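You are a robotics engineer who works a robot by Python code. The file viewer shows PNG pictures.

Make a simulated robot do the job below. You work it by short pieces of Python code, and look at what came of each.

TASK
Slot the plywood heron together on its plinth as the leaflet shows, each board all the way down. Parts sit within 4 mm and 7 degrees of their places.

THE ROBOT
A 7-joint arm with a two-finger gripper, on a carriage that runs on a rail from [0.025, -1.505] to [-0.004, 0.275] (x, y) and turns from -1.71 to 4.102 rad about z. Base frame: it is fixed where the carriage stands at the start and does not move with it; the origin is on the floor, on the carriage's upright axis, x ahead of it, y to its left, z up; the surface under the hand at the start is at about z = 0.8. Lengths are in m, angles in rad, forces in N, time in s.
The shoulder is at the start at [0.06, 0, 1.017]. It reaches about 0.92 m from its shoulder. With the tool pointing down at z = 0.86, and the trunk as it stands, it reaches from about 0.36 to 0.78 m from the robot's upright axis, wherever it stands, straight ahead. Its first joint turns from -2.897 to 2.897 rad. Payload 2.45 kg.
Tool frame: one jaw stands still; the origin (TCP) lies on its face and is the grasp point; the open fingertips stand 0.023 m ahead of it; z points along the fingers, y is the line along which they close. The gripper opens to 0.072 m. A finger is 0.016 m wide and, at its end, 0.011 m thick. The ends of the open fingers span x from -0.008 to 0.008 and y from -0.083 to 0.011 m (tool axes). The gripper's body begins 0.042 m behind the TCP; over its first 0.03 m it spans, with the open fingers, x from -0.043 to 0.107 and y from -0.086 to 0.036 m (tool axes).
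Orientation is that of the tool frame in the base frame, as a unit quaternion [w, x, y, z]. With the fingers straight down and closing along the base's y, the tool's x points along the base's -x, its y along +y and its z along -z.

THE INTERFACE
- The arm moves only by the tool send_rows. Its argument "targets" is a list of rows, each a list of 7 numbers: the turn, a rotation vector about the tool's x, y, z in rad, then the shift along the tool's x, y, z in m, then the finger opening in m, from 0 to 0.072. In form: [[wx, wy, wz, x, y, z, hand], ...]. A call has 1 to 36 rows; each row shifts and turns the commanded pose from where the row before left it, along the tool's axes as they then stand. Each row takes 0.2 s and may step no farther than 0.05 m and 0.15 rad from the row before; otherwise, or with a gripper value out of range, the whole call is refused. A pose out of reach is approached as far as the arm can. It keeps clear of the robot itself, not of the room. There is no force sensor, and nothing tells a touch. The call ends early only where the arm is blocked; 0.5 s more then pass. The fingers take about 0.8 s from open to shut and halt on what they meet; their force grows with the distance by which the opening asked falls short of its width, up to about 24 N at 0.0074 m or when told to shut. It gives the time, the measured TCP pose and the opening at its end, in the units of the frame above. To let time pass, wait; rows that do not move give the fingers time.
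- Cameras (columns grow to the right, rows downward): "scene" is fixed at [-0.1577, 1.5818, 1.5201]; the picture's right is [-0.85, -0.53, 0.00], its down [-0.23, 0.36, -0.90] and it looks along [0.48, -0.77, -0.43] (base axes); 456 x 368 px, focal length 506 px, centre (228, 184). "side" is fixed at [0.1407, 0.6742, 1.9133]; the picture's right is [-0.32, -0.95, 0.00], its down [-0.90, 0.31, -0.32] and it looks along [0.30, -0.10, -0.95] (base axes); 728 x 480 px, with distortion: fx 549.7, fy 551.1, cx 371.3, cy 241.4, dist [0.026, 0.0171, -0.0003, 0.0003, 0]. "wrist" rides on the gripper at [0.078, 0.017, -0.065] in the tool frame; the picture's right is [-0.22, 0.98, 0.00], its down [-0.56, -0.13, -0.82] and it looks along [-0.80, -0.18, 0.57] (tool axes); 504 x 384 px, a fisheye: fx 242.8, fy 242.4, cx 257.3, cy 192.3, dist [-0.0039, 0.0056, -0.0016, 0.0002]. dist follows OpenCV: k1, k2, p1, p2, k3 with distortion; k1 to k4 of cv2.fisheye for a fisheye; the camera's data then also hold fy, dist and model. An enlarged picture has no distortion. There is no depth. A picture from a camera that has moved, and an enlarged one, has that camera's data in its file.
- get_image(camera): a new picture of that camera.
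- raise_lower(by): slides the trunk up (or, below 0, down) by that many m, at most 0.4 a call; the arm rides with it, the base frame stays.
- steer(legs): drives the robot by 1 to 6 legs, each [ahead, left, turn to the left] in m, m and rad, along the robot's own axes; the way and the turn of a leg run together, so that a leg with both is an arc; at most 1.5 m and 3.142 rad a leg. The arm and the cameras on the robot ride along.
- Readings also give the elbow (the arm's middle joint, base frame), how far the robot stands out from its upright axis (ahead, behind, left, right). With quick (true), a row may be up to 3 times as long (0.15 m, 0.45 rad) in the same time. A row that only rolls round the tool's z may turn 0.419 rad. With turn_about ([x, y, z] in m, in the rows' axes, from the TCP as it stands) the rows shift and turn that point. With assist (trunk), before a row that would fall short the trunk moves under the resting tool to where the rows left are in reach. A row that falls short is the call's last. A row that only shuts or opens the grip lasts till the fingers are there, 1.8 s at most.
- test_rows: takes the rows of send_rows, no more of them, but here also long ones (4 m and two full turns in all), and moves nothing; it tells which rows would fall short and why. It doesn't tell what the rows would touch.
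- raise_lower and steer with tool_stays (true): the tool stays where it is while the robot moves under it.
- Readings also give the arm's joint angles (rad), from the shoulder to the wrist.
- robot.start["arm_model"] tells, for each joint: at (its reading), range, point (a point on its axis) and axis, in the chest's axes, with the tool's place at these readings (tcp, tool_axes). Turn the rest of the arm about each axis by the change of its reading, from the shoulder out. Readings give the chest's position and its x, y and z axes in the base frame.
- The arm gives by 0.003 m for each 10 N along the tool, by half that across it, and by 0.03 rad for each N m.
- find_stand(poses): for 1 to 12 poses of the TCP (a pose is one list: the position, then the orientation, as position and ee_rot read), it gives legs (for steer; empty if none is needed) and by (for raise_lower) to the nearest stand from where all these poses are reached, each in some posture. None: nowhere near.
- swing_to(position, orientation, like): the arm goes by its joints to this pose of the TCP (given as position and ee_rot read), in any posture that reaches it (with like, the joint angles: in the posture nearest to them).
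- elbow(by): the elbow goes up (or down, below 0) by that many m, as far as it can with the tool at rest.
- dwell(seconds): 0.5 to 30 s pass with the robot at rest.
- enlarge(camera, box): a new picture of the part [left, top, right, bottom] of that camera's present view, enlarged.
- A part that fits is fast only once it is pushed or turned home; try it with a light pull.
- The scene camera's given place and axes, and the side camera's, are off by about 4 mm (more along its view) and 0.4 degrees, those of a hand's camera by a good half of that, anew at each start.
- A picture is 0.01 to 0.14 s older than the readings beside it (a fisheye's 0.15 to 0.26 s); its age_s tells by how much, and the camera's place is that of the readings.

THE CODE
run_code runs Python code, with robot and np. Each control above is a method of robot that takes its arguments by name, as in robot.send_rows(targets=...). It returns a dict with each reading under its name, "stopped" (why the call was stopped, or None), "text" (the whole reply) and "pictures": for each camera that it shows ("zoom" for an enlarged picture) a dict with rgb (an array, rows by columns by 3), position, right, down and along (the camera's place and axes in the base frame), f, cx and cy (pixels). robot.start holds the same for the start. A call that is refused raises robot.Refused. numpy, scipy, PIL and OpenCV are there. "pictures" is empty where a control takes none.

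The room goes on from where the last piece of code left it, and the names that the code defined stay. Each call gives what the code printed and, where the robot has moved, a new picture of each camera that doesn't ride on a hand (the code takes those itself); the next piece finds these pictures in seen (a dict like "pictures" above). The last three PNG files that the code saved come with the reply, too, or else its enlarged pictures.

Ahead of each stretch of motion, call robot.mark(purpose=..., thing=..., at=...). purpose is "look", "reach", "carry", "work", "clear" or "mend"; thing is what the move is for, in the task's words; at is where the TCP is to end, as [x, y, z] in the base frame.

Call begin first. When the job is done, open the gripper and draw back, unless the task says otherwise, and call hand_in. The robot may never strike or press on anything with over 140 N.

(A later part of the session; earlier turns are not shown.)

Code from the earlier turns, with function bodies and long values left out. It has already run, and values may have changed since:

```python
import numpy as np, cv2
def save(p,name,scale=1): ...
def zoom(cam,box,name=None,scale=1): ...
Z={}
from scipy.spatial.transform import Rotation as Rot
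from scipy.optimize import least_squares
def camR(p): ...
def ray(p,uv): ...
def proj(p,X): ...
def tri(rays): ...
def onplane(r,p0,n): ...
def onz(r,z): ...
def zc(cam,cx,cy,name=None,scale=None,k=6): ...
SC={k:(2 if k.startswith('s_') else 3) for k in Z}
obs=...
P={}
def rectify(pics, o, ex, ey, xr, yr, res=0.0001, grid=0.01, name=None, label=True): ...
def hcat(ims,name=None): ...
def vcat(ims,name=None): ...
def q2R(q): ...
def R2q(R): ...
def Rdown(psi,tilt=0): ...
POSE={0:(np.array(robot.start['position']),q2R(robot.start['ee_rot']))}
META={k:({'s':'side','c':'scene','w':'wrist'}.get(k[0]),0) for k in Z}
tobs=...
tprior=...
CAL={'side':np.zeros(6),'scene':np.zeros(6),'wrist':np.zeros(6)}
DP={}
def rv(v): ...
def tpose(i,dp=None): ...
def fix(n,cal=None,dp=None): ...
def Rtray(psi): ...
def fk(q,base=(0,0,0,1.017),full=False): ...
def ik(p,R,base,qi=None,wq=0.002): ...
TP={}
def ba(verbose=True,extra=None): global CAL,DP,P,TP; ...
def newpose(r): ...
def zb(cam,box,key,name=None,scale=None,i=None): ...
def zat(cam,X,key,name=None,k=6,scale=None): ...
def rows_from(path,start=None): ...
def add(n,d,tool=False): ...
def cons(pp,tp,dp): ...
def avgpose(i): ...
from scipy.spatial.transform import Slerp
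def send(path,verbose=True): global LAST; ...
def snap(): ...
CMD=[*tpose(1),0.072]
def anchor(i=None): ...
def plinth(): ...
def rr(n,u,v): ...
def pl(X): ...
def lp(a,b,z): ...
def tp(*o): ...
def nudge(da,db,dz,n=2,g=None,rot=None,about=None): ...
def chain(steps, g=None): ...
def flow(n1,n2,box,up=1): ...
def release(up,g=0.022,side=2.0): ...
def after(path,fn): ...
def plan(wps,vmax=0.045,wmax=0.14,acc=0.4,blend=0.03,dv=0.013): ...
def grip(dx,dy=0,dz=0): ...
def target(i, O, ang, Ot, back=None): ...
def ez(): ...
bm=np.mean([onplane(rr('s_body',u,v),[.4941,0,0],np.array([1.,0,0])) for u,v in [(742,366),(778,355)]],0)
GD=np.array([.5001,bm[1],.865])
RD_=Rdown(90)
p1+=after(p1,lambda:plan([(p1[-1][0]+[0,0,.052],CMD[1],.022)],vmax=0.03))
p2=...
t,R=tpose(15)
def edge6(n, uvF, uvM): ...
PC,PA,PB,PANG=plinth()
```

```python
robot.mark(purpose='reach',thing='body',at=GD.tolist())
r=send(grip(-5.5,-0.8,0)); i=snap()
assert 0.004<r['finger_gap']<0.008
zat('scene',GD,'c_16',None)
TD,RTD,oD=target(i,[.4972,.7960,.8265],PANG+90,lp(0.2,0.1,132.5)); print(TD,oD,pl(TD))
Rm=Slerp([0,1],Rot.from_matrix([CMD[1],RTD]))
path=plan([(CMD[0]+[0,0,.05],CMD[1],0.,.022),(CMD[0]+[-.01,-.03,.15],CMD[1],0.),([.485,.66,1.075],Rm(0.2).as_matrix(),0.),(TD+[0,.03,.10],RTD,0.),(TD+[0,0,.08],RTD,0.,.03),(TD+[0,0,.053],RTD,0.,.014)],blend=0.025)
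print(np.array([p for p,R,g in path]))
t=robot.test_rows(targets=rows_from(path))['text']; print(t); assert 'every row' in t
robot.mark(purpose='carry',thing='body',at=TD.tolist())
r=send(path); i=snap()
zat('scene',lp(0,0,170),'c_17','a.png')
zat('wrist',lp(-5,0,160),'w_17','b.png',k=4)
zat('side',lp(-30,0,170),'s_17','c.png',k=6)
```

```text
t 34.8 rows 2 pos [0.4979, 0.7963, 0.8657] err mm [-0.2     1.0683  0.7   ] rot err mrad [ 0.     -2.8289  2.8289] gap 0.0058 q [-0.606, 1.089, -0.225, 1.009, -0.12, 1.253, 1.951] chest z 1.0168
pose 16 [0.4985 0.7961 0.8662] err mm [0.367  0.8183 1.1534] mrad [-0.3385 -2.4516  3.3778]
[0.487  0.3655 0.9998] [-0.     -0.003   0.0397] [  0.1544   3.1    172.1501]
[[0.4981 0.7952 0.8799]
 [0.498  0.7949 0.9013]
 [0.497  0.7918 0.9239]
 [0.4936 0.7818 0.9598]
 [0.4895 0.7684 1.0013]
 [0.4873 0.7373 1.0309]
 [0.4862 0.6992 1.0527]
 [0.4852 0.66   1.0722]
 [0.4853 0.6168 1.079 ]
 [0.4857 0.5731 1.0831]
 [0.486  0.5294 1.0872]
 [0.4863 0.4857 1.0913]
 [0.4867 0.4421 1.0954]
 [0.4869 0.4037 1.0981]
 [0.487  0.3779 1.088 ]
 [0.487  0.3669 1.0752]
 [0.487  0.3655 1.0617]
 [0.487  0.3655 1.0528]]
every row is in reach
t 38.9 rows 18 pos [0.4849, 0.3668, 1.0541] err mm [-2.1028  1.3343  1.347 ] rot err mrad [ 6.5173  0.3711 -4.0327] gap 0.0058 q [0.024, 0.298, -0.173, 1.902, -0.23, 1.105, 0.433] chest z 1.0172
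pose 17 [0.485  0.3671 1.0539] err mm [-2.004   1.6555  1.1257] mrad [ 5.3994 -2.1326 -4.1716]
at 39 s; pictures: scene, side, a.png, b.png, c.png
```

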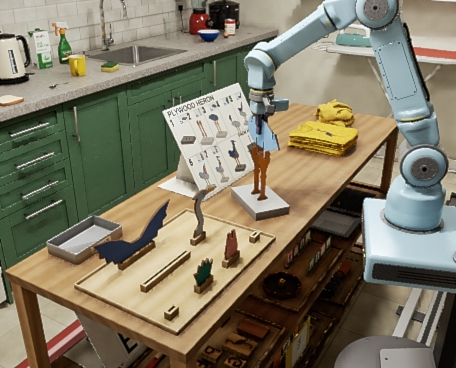

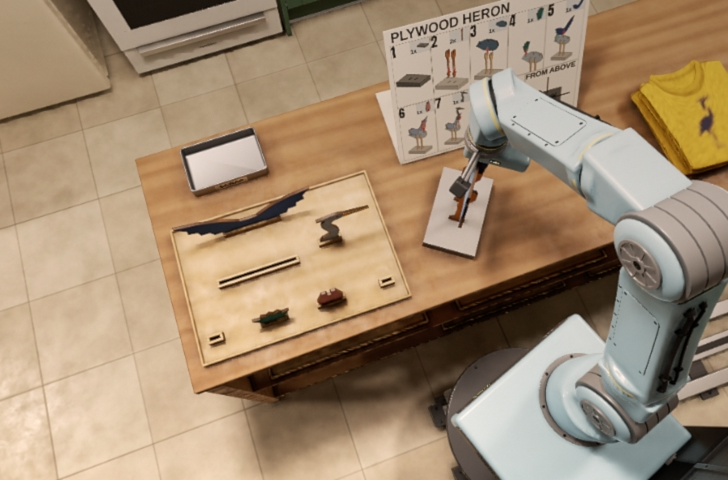

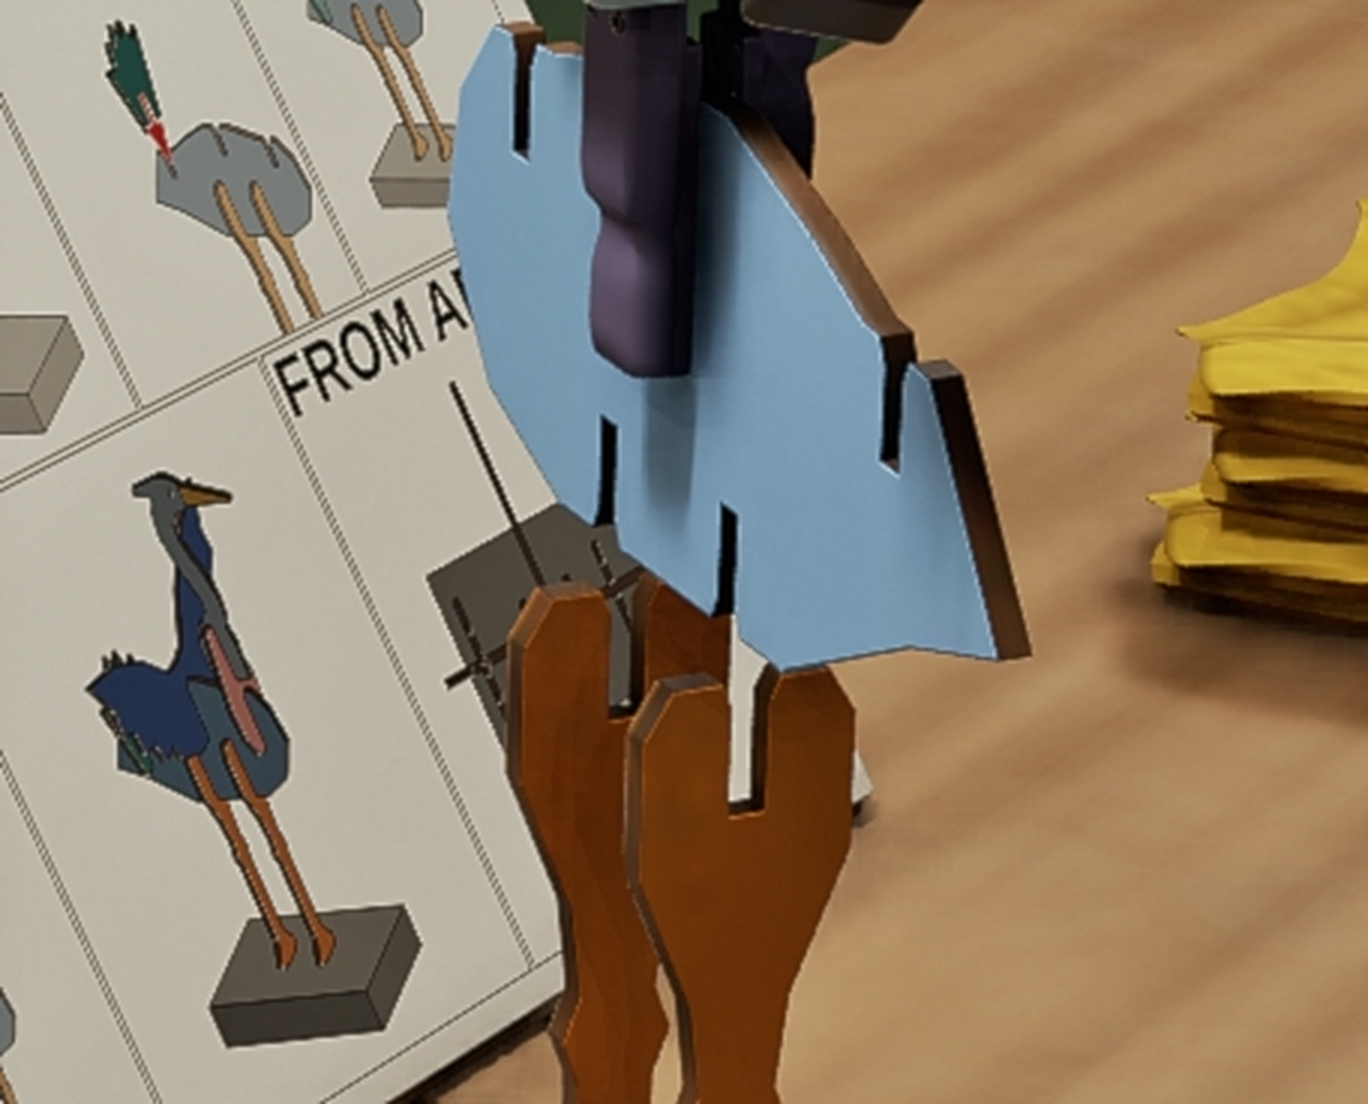

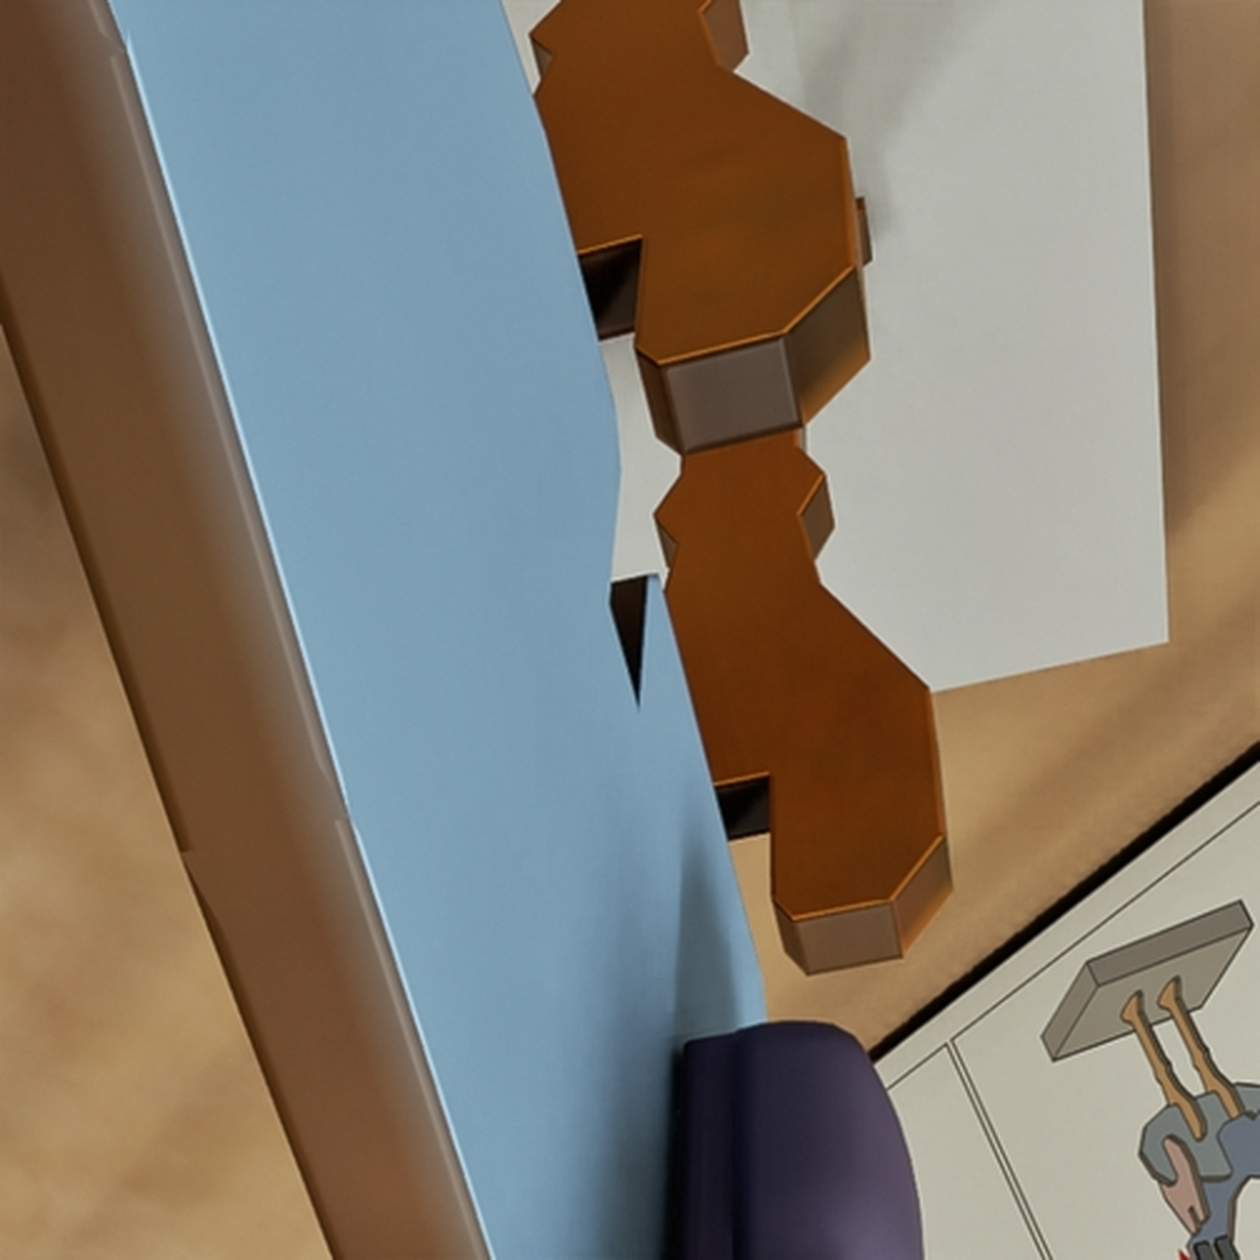

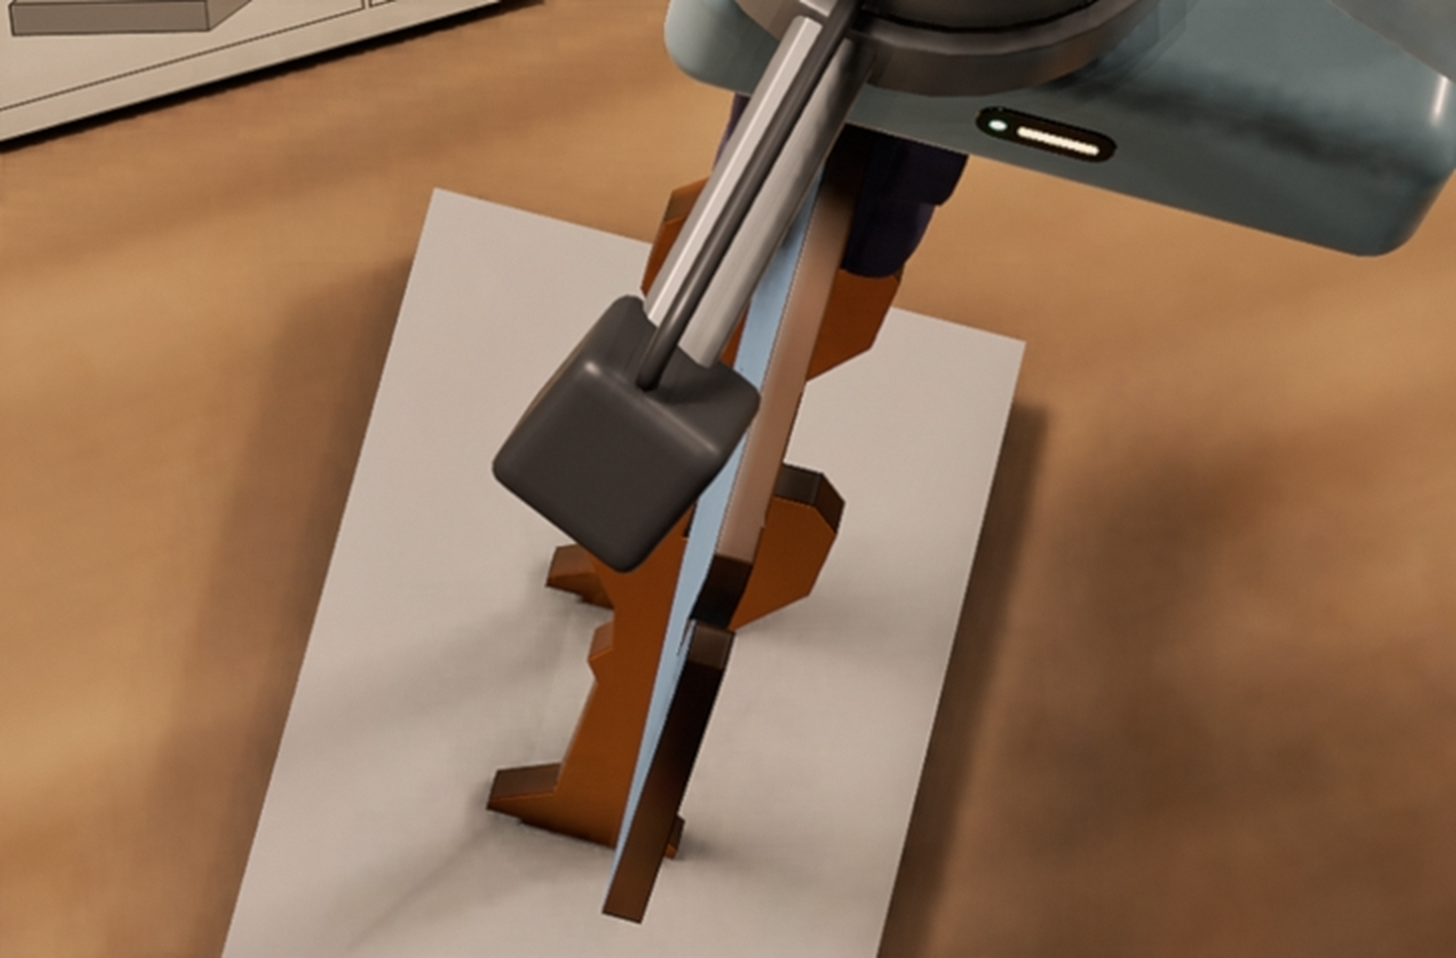

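```python
add('w_17',{'N1':(785,335),'N2':(660,364),'F1':(892,901),'F2':(792,919),'p1':(1168,641),'Ns1':(642,237),'Fs1':(771,774)})
add('s_17',{'led':(998,126)},True)
s=ba(); PC,PA,PB,PANG=plinth()
t,R=tpose(17); print('tcp',pl(t),'y axis a,z',R[:,1]@PA,R[2,1],'x z',R[2,0],DP[17]*1000)
for o in [[('c_17',998,660),('s_17',603,912)],[('c_17',1031,656),('s_17',641,922)],[('c_17',722,503),('w_17',638,709)],[('c_17',738,513),('w_17',609,597)],[('c_17',713,617),('w_17',658,573)]]:
    X,e=tp(*o); print(pl(X),round(e,2),R.T@(X-t)*1000)
for uv in [(722,503),(738,513),(602,416),(617,425),(713,617),(742,641),(592,527),(619,550),(998,660),(880,461),(898,473),(512,150),(528,161)]:
    print(uv,pl(onplane(rr('c_17',*uv),t,R[:,1])))
for k in ['N1','N2','N3','N4','Ns1','Ns2','F1','F2','F3','F4','Fs1']: print(k,pl(P[k]))
```

```text
res w1_B BsL [ 1.3513 -0.027 ]
  res c_g2 AL [ 1.2377 -0.4634]
  res c_g2 led [-1.8609  0.5927]
  res c_14 F2 [-0.8391  1.0587]
  res s_17 led [ 0.7887 -1.5496]
cost 106.06302005330036 n 562 315
side [-0.3185  0.2552  6.1669  5.2243  5.2749  0.3595]
scene [-1.7607 -0.7848  2.4552 -1.5686  1.5732  0.3721]
wrist [-1.2405  3.4291 -0.6569  0.2435  1.1729 -3.9205]
tcp [ -0.4608   2.8876 227.5508] y axis a,z 0.003809726626743469 0.004191492395050324 x z -0.0011331790989918442 [ 1.0806 -1.2501  0.845  -2.4384 -0.9313 -0.225 ]
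[-112.2587    4.0562  192.1908] 0.04 [111.8415   0.5945  35.236 ]
[-112.1247   -1.6002  191.9273] 0.03 [111.6863  -5.0624  35.476 ]
[-17.5457   2.762  184.0833] 0.04 [17.1336 -0.3729 43.4469]
[-24.8915   3.3515 185.0137] 0.22 [24.4805  0.1925 42.5106]
[-15.8834   2.919  164.1245] 0.12 [15.4945 -0.2932 63.4081]
(722, 503) [-18.3591   3.1366 184.415 ]
(738, 513) [-24.0446   3.157  184.7126]
(602, 416) [ 25.6795   2.9699 184.1406]
(617, 425) [ 20.0747   2.9898 184.4906]
(713, 617) [-16.7245   3.214  164.4559]
(742, 641) [-27.1614   3.255  164.1489]
(592, 527) [ 28.0719   3.045  164.0487]
(619, 550) [ 17.8417   3.0857 163.6466]
(998, 660) [-111.0959    3.4594  191.6839]
(880, 461) [-70.7761   3.2311 209.5076]
(898, 473) [-76.7499   3.2534 209.6208]
(512, 150) [ 62.2969   2.688  218.1194]
(528, 161) [ 56.1124   2.7115 218.1419]
N1 [-25.0408  14.0316 155.7903]
N2 [-25.1739   5.5637 155.8239]
N3 [-25.0007  -5.1264 156.0749]
N4 [-25.0735 -13.2001 156.3189]
Ns1 [-25.067    3.2771 132.687 ]
Ns2 [-24.879   -3.2536 132.4796]
F1 [ 19.4259  13.9723 155.7472]
F2 [ 19.5529   5.3644 155.3186]
F3 [ 19.7111  -5.3877 155.0186]
F4 [ 19.3988 -13.5322 156.1283]
Fs1 [ 19.2721   3.4142 132.9076]
at 39 s; pictures: none, as the robot has not moved
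```

```python
import inspect
POSE_SIG=np.r_[[.0009]*3,[.002]*3]
def ba(verbose=True):
    global CAL,DP,P,TP
    from scipy.sparse import lil_matrix
    pn=list(obs); tn=list(tobs)
    used={META[n][1] for k in pn for n,u,v in obs[k] if META[n][0]=='wrist'}|{META[n][1] for k in tn for n,u,v in tobs[k]}
    ids=sorted(used)
    for k in pn:
        if k not in P: P[k]=tri([ray(fix(n),np.array([u,v])/SC[n]) for n,u,v in obs[k]])[0]
    x0=np.r_[CAL['side'],CAL['scene'],CAL['wrist'],np.concatenate([DP.get(i,np.zeros(6)) for i in ids]),np.concatenate([P[k] for k in pn]),np.concatenate([TP.get(k,np.array(tprior[k][0])) for k in tn])]
    def unpack(x):
        cal={'side':x[:6],'scene':x[6:12],'wrist':x[12:18]};j=18
        dp={i:x[j+6*m:j+6*m+6] for m,i in enumerate(ids)};j+=6*len(ids)
        pp={k:x[j+3*m:j+3*m+3] for m,k in enumerate(pn)};j+=3*len(pn)
        tp={k:x[j+3*m:j+3*m+3] for m,k in enumerate(tn)}
        return cal,dp,pp,tp
    byimg={}
    for k in pn:
        for n,u,v in obs[k]: byimg.setdefault(n,[]).append(('w',k,u,v))
    for k in tn:
        for n,u,v in tobs[k]: byimg.setdefault(n,[]).append(('t',k,u,v))
    def f(x,rep=False):
        cal,dp,pp,tp=unpack(x); r=[]
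        for n,l in byimg.items():
            p=fix(n,cal,dp); t,R=tpose(META[n][1],dp)
            X=np.array([pp[k] if a=='w' else t+R@tp[k] for a,k,u,v in l])
            e=(proj(p,X)-np.array([(u,v) for a,k,u,v in l])/SC[n])/0.6
            r.append(e.ravel())
            if rep:
                for (a,k,u,v),ee in zip(l,e):
                    if np.linalg.norm(ee)>2.2: print('  res',n,k,ee*0.6)
        for c,(sp,sr) in {'side':(.004,.006),'scene':(.004,.006),'wrist':(.002,.004)}.items(): r.append(cal[c]/np.r_[[sp]*3,[sr]*3])
        for i in ids: r.append(dp[i]/POSE_SIG)
        for k in tn: r.append((tp[k]-tprior[k][0])/tprior[k][1])
        r.append(np.array(cons(pp,tp,dp)))
        return np.concatenate(r)
    s=least_squares(f,x0,x_scale=0.001,loss='soft_l1',f_scale=2.0,max_nfev=12,ftol=1e-4)
    CAL,DP,pp,TP=unpack(s.x); P.update(pp)
    if verbose:
        f(s.x,True); print('cost',s.cost,'n',len(s.fun),len(x0))
        for c in CAL: print(c,CAL[c]*1000)
    return s
s=ba(); PC,PA,PB,PANG=plinth(); print(PC,PANG)
for i in DP: print(i,DP[i]*1000)
t,R=tpose(17); print('tcp',pl(t),'y axis a,z',R[:,1]@PA,R[2,1],'x z',R[2,0])
for o in [[('c_17',998,660),('s_17',603,912)],[('c_17',1031,656),('s_17',641,922)],[('c_17',722,503),('w_17',638,709)],[('c_17',738,513),('w_17',609,597)],[('c_17',713,617),('w_17',658,573)]]:
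    X,e=tp(*o); print(pl(X),round(e,2),R.T@(X-t)*1000)
for uv in [(722,503),(738,513),(602,416),(617,425),(998,660)]:
    print(uv,pl(onplane(rr('c_17',*uv),t,R[:,1])))
for k in ['N1','N4','Ns1','Ns2','F1','F4']: print(k,pl(P[k]))
```

```text
res c_g2 AL [ 1.2519 -0.4444]
  res c_g2 led [-1.892   0.6364]
  res s_17 led [ 0.6556 -1.4457]
cost 94.93644482654334 n 496 249
side [-0.1142  0.6904  6.6684  5.048   5.6226  0.2932]
scene [-1.6554 -0.1315  2.5786 -1.7725  1.8336  0.2442]
wrist [-1.0079  3.4656 -0.7207  0.3606  1.332  -3.7308]
[0.4847 0.3633 0.8272] -35.19878641427791
0 [ 0.1631  0.5308  0.7945 -0.293  -0.4788  0.8555]
1 [ 0.1485  1.293   0.3686  0.556  -0.0012  0.2345]
2 [-0.3533  0.2942 -0.3913  2.3112 -1.9453 -0.8407]
9 [-0.4263 -0.3403 -0.6252  1.6976  0.6863 -0.0239]
14 [-0.456  -0.4804 -1.6764  0.9024  0.2788 -0.4874]
15 [-0.0738 -0.0163 -0.0589 -0.0022 -0.0266  0.0101]
17 [ 1.3014 -1.3172  0.875  -2.4915 -0.8414 -0.0514]
tcp [ -0.1425   2.9041 227.5777] y axis a,z 0.0034259715594686887 0.00409586725670338 x z -0.0010905082842391977
[-112.2629    4.0949  192.2598] 0.04 [112.1623   0.662   35.1986]
[-112.1278   -1.5639  191.9976] 0.03 [112.008   -4.9973  35.4378]
[-17.4532   2.7697 184.1117] 0.04 [17.3575 -0.3717 43.4459]
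[-24.8017   3.3586 185.0428] 0.22 [24.707   0.1957 42.5092]
[-15.7971   2.9235 164.1481] 0.12 [15.7237 -0.294  63.4118]
(722, 503) [-18.2654   3.1429 184.4427]
(738, 513) [-23.9494   3.1612 184.7394]
(602, 416) [ 25.7612   2.9932 184.175 ]
(617, 425) [ 20.1582   3.0109 184.5242]
(998, 660) [-110.9798    3.4308  191.6987]
N1 [-24.9469  14.0297 155.7747]
N4 [-24.9835 -13.1857 156.2792]
Ns1 [-24.9977   3.2785 132.6976]
Ns2 [-24.8644  -3.2256 132.5272]
F1 [ 19.4283  14.0041 155.862 ]
F4 [ 19.4137 -13.4763 156.1584]
at 39 s; pictures: none, as the robot has not moved
```

```python
e0=ez(); z0=pl(POSE[17][0])[2]; zseat=z0-51.8
robot.mark(purpose='work',thing='body',at=TD.tolist())
r=send(chain([(-.3,-.3,-4),(-.4,-.3,-8),(-.4,-.3,-11.5),(-.4,-.3,-15)])); i=snap(); print(pl(POSE[i][0]),zseat)
zat('scene',lp(0,0,160),'c_18','a.png')
zat('wrist',lp(-5,0,160),'w_18','b.png',k=4)
if ez()-e0<1.5:
    rem=pl(POSE[i][0])[2]-zseat
    r=send(chain([(0,0,-rem*.15),(0,0,-rem*.4),(0,0,-rem*.65),(0,0,-rem*.85),(0,0,-rem),(0,0,-rem-3)])); i=snap(); print(pl(POSE[i][0]))
    zat('scene',lp(0,0,140),'c_19','a.png')
    zat('wrist',lp(-15,0,140),'w_19','b.png',k=4)
    zat('side',lp(-30,0,150),'s_19','c.png',k=6)
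```

```text
t 40.0 rows 4 pos [0.486, 0.3654, 1.0388] err mm [-0.503  -0.0512  1.047 ] rot err mrad [ 6.5173  0.3711 -4.0327] gap 0.0058 q [0.03, 0.319, -0.171, 1.923, -0.209, 1.056, 0.44] chest z 1.0172
pose 18 [0.4864 0.3661 1.0385] err mm [-0.0834  0.6248  0.7524] mrad [ 6.2619 -1.4345 -3.9999]
[ -0.2016   3.1951 211.3293] 174.90263592754104
t 41.4 rows 6 pos [0.4861, 0.3658, 1.0017] err mm [-0.403   0.3488  3.3738] rot err mrad [ 5.9135 -1.535  -4.0326] gap 0.0058 q [0.033, 0.374, -0.166, 1.974, -0.157, 0.93, 0.464] chest z 1.0165
pose 19 [0.4869 0.366  1.0017] err mm [0.3523 0.5792 3.3947] mrad [ 4.4104 -3.0244 -4.1785]
[  0.1807   3.409  174.5449]
at 41 s; pictures: scene, side, a.png, b.png, c.png
```

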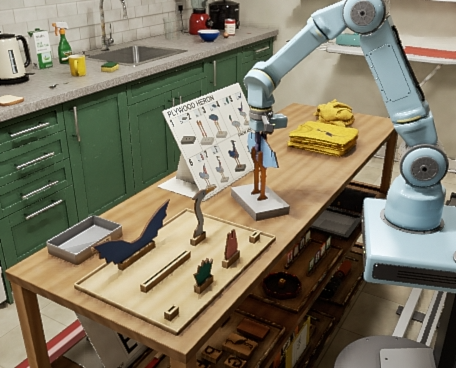

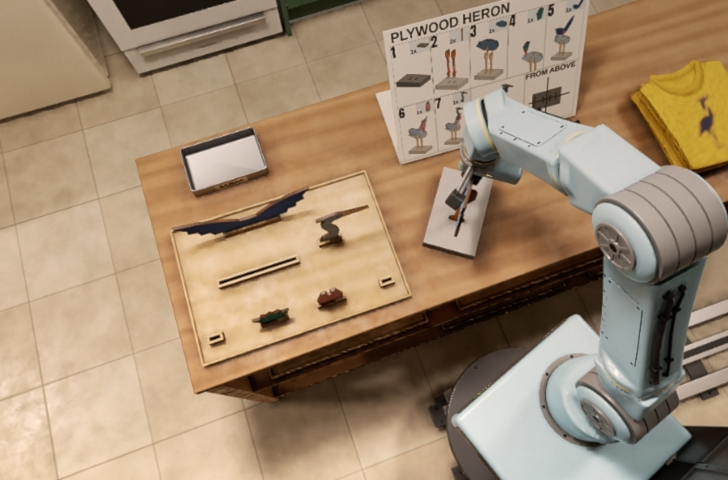

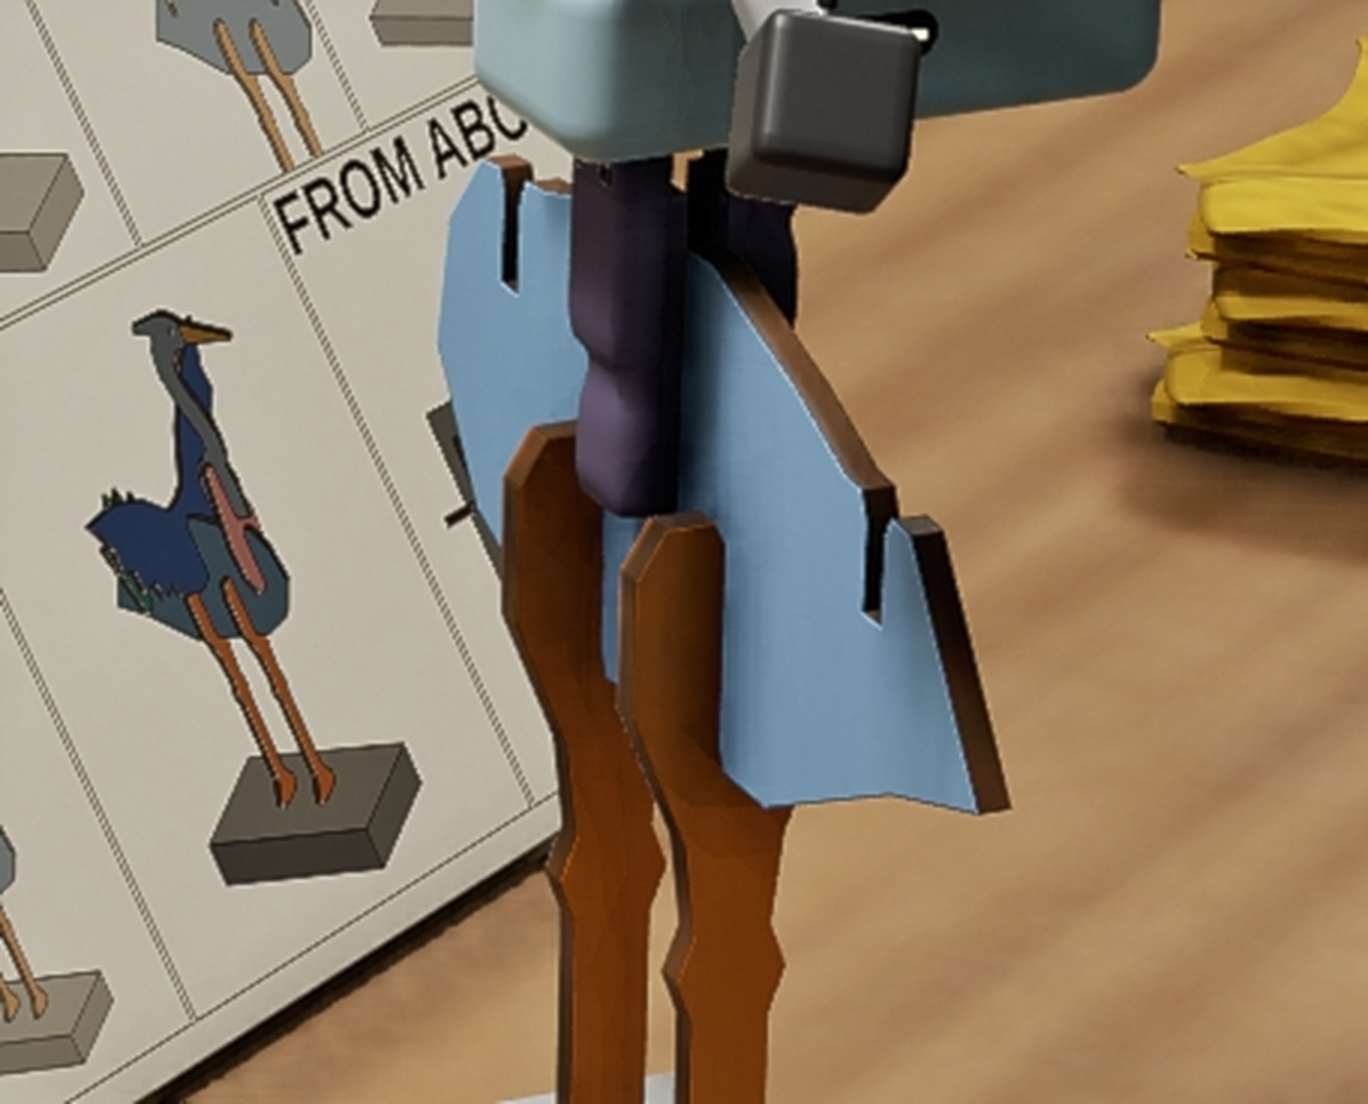

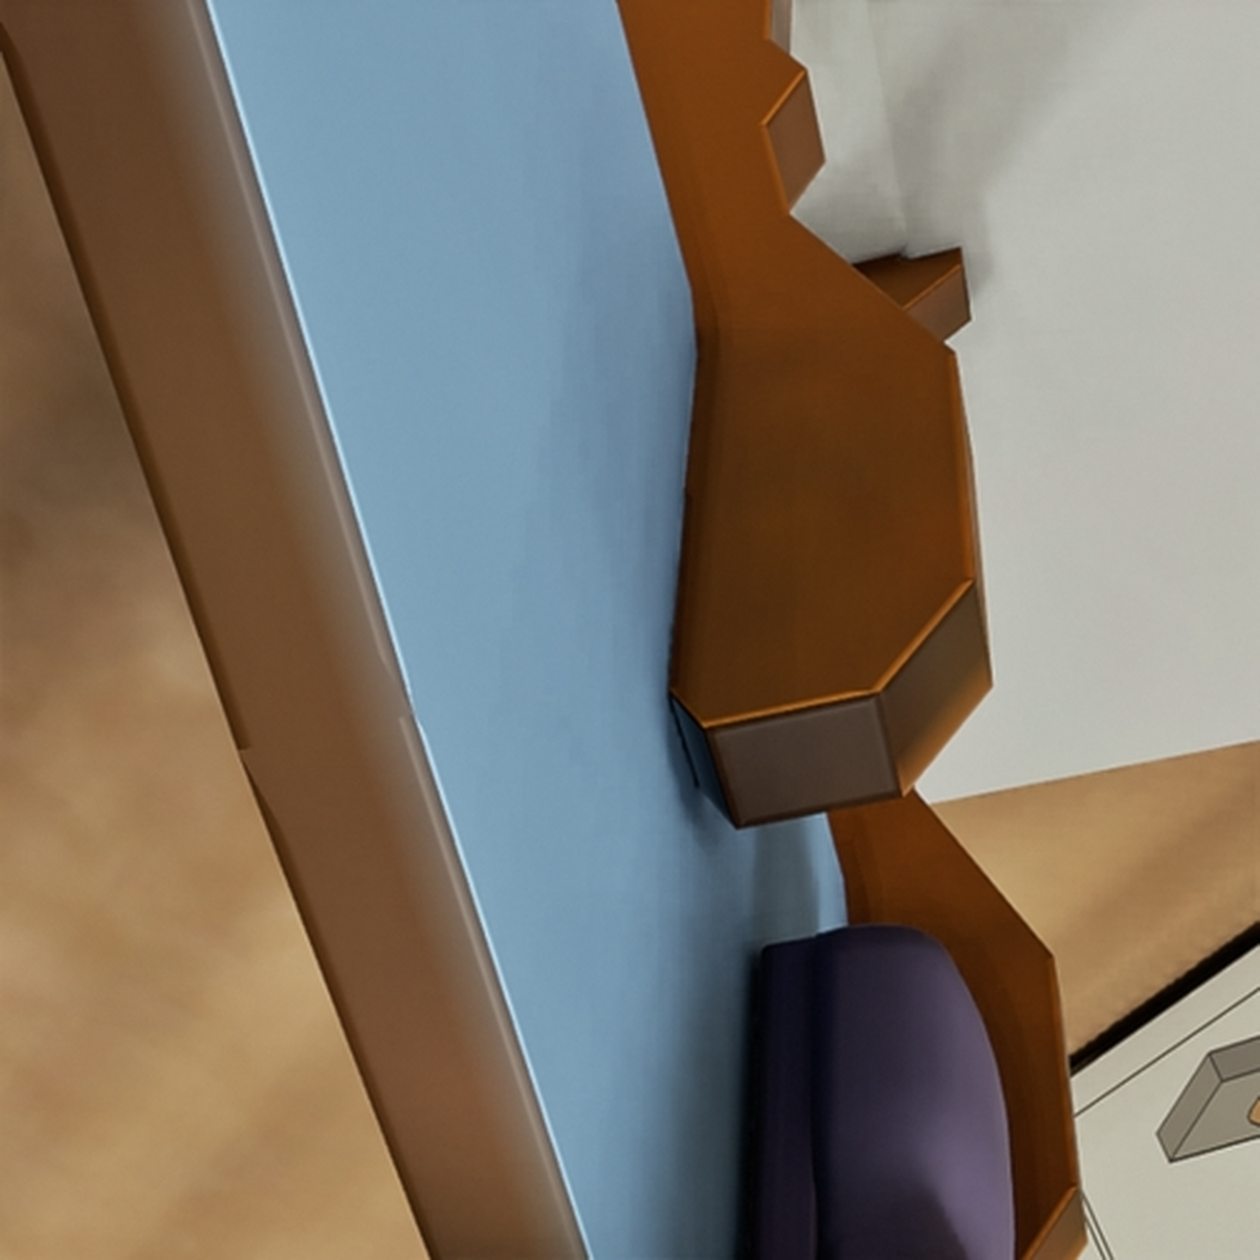

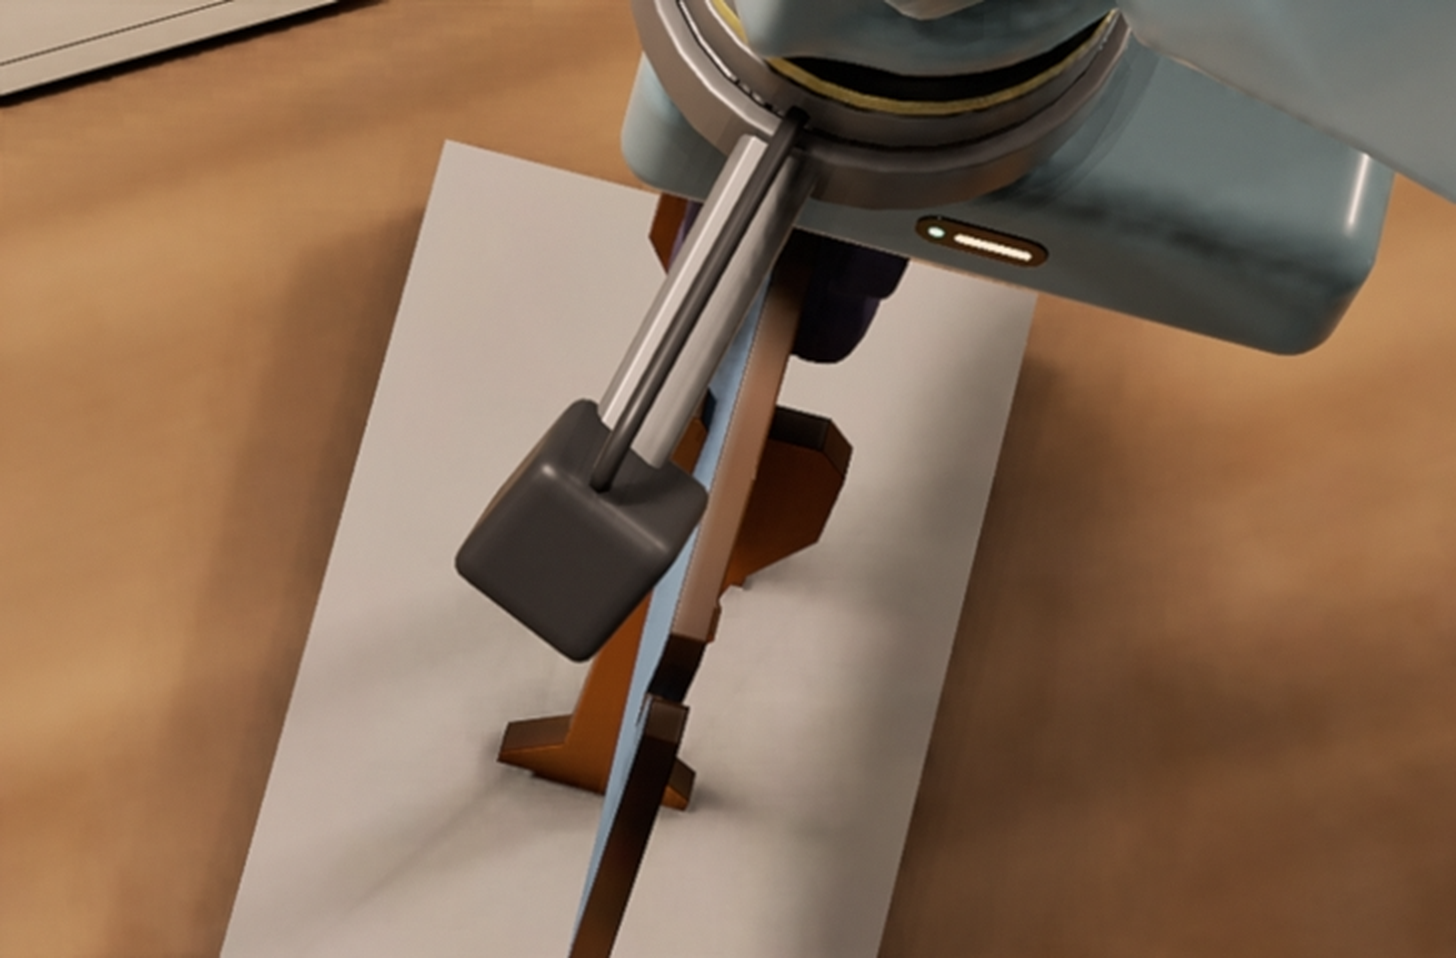

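```python
for uv in [(863,612),(881,629),(502,284),(518,295),(978,814)]: print(uv,pl(onplane(rr('c_19',*uv),lp(0,3.6,0),PB)))
for k in ['tL','tR','tM']: print(k,P[k])
yT=(P['tL'][1]+P['tR'][1])/2; xT=np.mean([P[k][0] for k in ('tL','tR','tM')])
print('light spot',onplane(rr('s_tb',408,657),[xT,0,0],np.array([1.,0,0])))
GT=np.array([xT+.006,yT,.875]); RT=Rdown(90)
p1=release(2.5,side=3.5)
p1+=after(p1,lambda:plan([(p1[-1][0]+[0,0,.055],CMD[1],.022)],vmax=0.03))
p2=after(p1,lambda:plan([(p1[-1][0]+[-.005,.05,.005],CMD[1],.022),(GT+[.012,-.09,.125],RT,.022),(GT+[.005,-.005,.07],RT,.022),(GT+[.005,0,.03],RT,.022,.025),(GT+[.003,0,0],RT,.022,.016)],blend=0.03))
print(np.array([p for p,R,g in p1+p2]))
t=robot.test_rows(targets=rows_from(p1+p2))['text']; print(t); assert 'every row' in t
robot.mark(purpose='clear',thing='body',at=p1[-1][0].tolist()); send(p1); i=snap()
zat('scene',lp(-10,0,150),'c_20',None)
robot.mark(purpose='reach',thing='tail',at=GT.tolist()); send(p2); i=snap()
zat('scene',GT,'c_21','a.png')
zb('wrist',[170,10,310,200],'w_21','b.png')
zat('side',lp(-15,0,160),'s_21','c.png')
```

```text
(863, 612) [-70.1344   3.6    157.7584]
(881, 629) [-76.2401   3.6    157.2371]
(502, 284) [ 61.7509   3.6    166.7767]
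(518, 295) [ 55.5212   3.6    166.9625]
(978, 814) [-109.8423    3.6     139.5792]
tL [0.3887 0.8363 0.8613]
tR [0.3887 0.7627 0.8615]
tM [0.3888 0.7998 0.8796]
light spot [0.3887 0.8021 0.8222]
[[0.4865 0.3655 1.0008]
 [0.4865 0.3655 1.0008]
 [0.4885 0.3683 1.0038]
 [0.4885 0.3683 1.0152]
 [0.4885 0.3683 1.0367]
 [0.4885 0.3683 1.0521]
 [0.4885 0.3683 1.0588]
 [0.4871 0.3829 1.0603]
 [0.4831 0.4153 1.062 ]
 [0.4735 0.4565 1.0555]
 [0.4627 0.4973 1.0465]
 [0.4519 0.5382 1.0376]
 [0.4412 0.579  1.0286]
 [0.4304 0.6199 1.0197]
 [0.4196 0.6607 1.0107]
 [0.4095 0.7011 1.0004]
 [0.4043 0.739  0.9809]
 [0.4016 0.7724 0.9593]
 [0.4    0.7926 0.9399]
 [0.3997 0.798  0.9168]
 [0.3993 0.7994 0.8992]
 [0.3983 0.7995 0.8838]
 [0.3977 0.7995 0.875 ]]
every row is in reach
t 43.5 rows 7 pos [0.4883, 0.3697, 1.0593] err mm [-0.2182  1.3872  0.4738] rot err mrad [ 5.9135 -1.535  -4.0326] gap 0.0219 q [0.016, 0.297, -0.176, 1.887, -0.239, 1.124, 0.433] chest z 1.0163
pose 20 [0.4882 0.3693 1.0591] err mm [-0.2885  0.9937  0.2999] mrad [ 5.2648 -2.9573 -4.631 ]
t 47.1 rows 16 pos [0.3947, 0.7995, 0.876] err mm [-3.0388 -0.0368  1.    ] rot err mrad [ 2.8268 -5.6537 -1.4134] gap 0.0219 q [-0.759, 0.916, -0.215, 1.365, -0.059, 1.028, 2.128] chest z 1.0163
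pose 21 [0.3955 0.7988 0.8761] err mm [-2.2734 -0.7028  1.0889] mrad [ 0.6249 -5.3591 -1.3744]
at 47 s; pictures: scene, side, a.png, b.png, c.png
```

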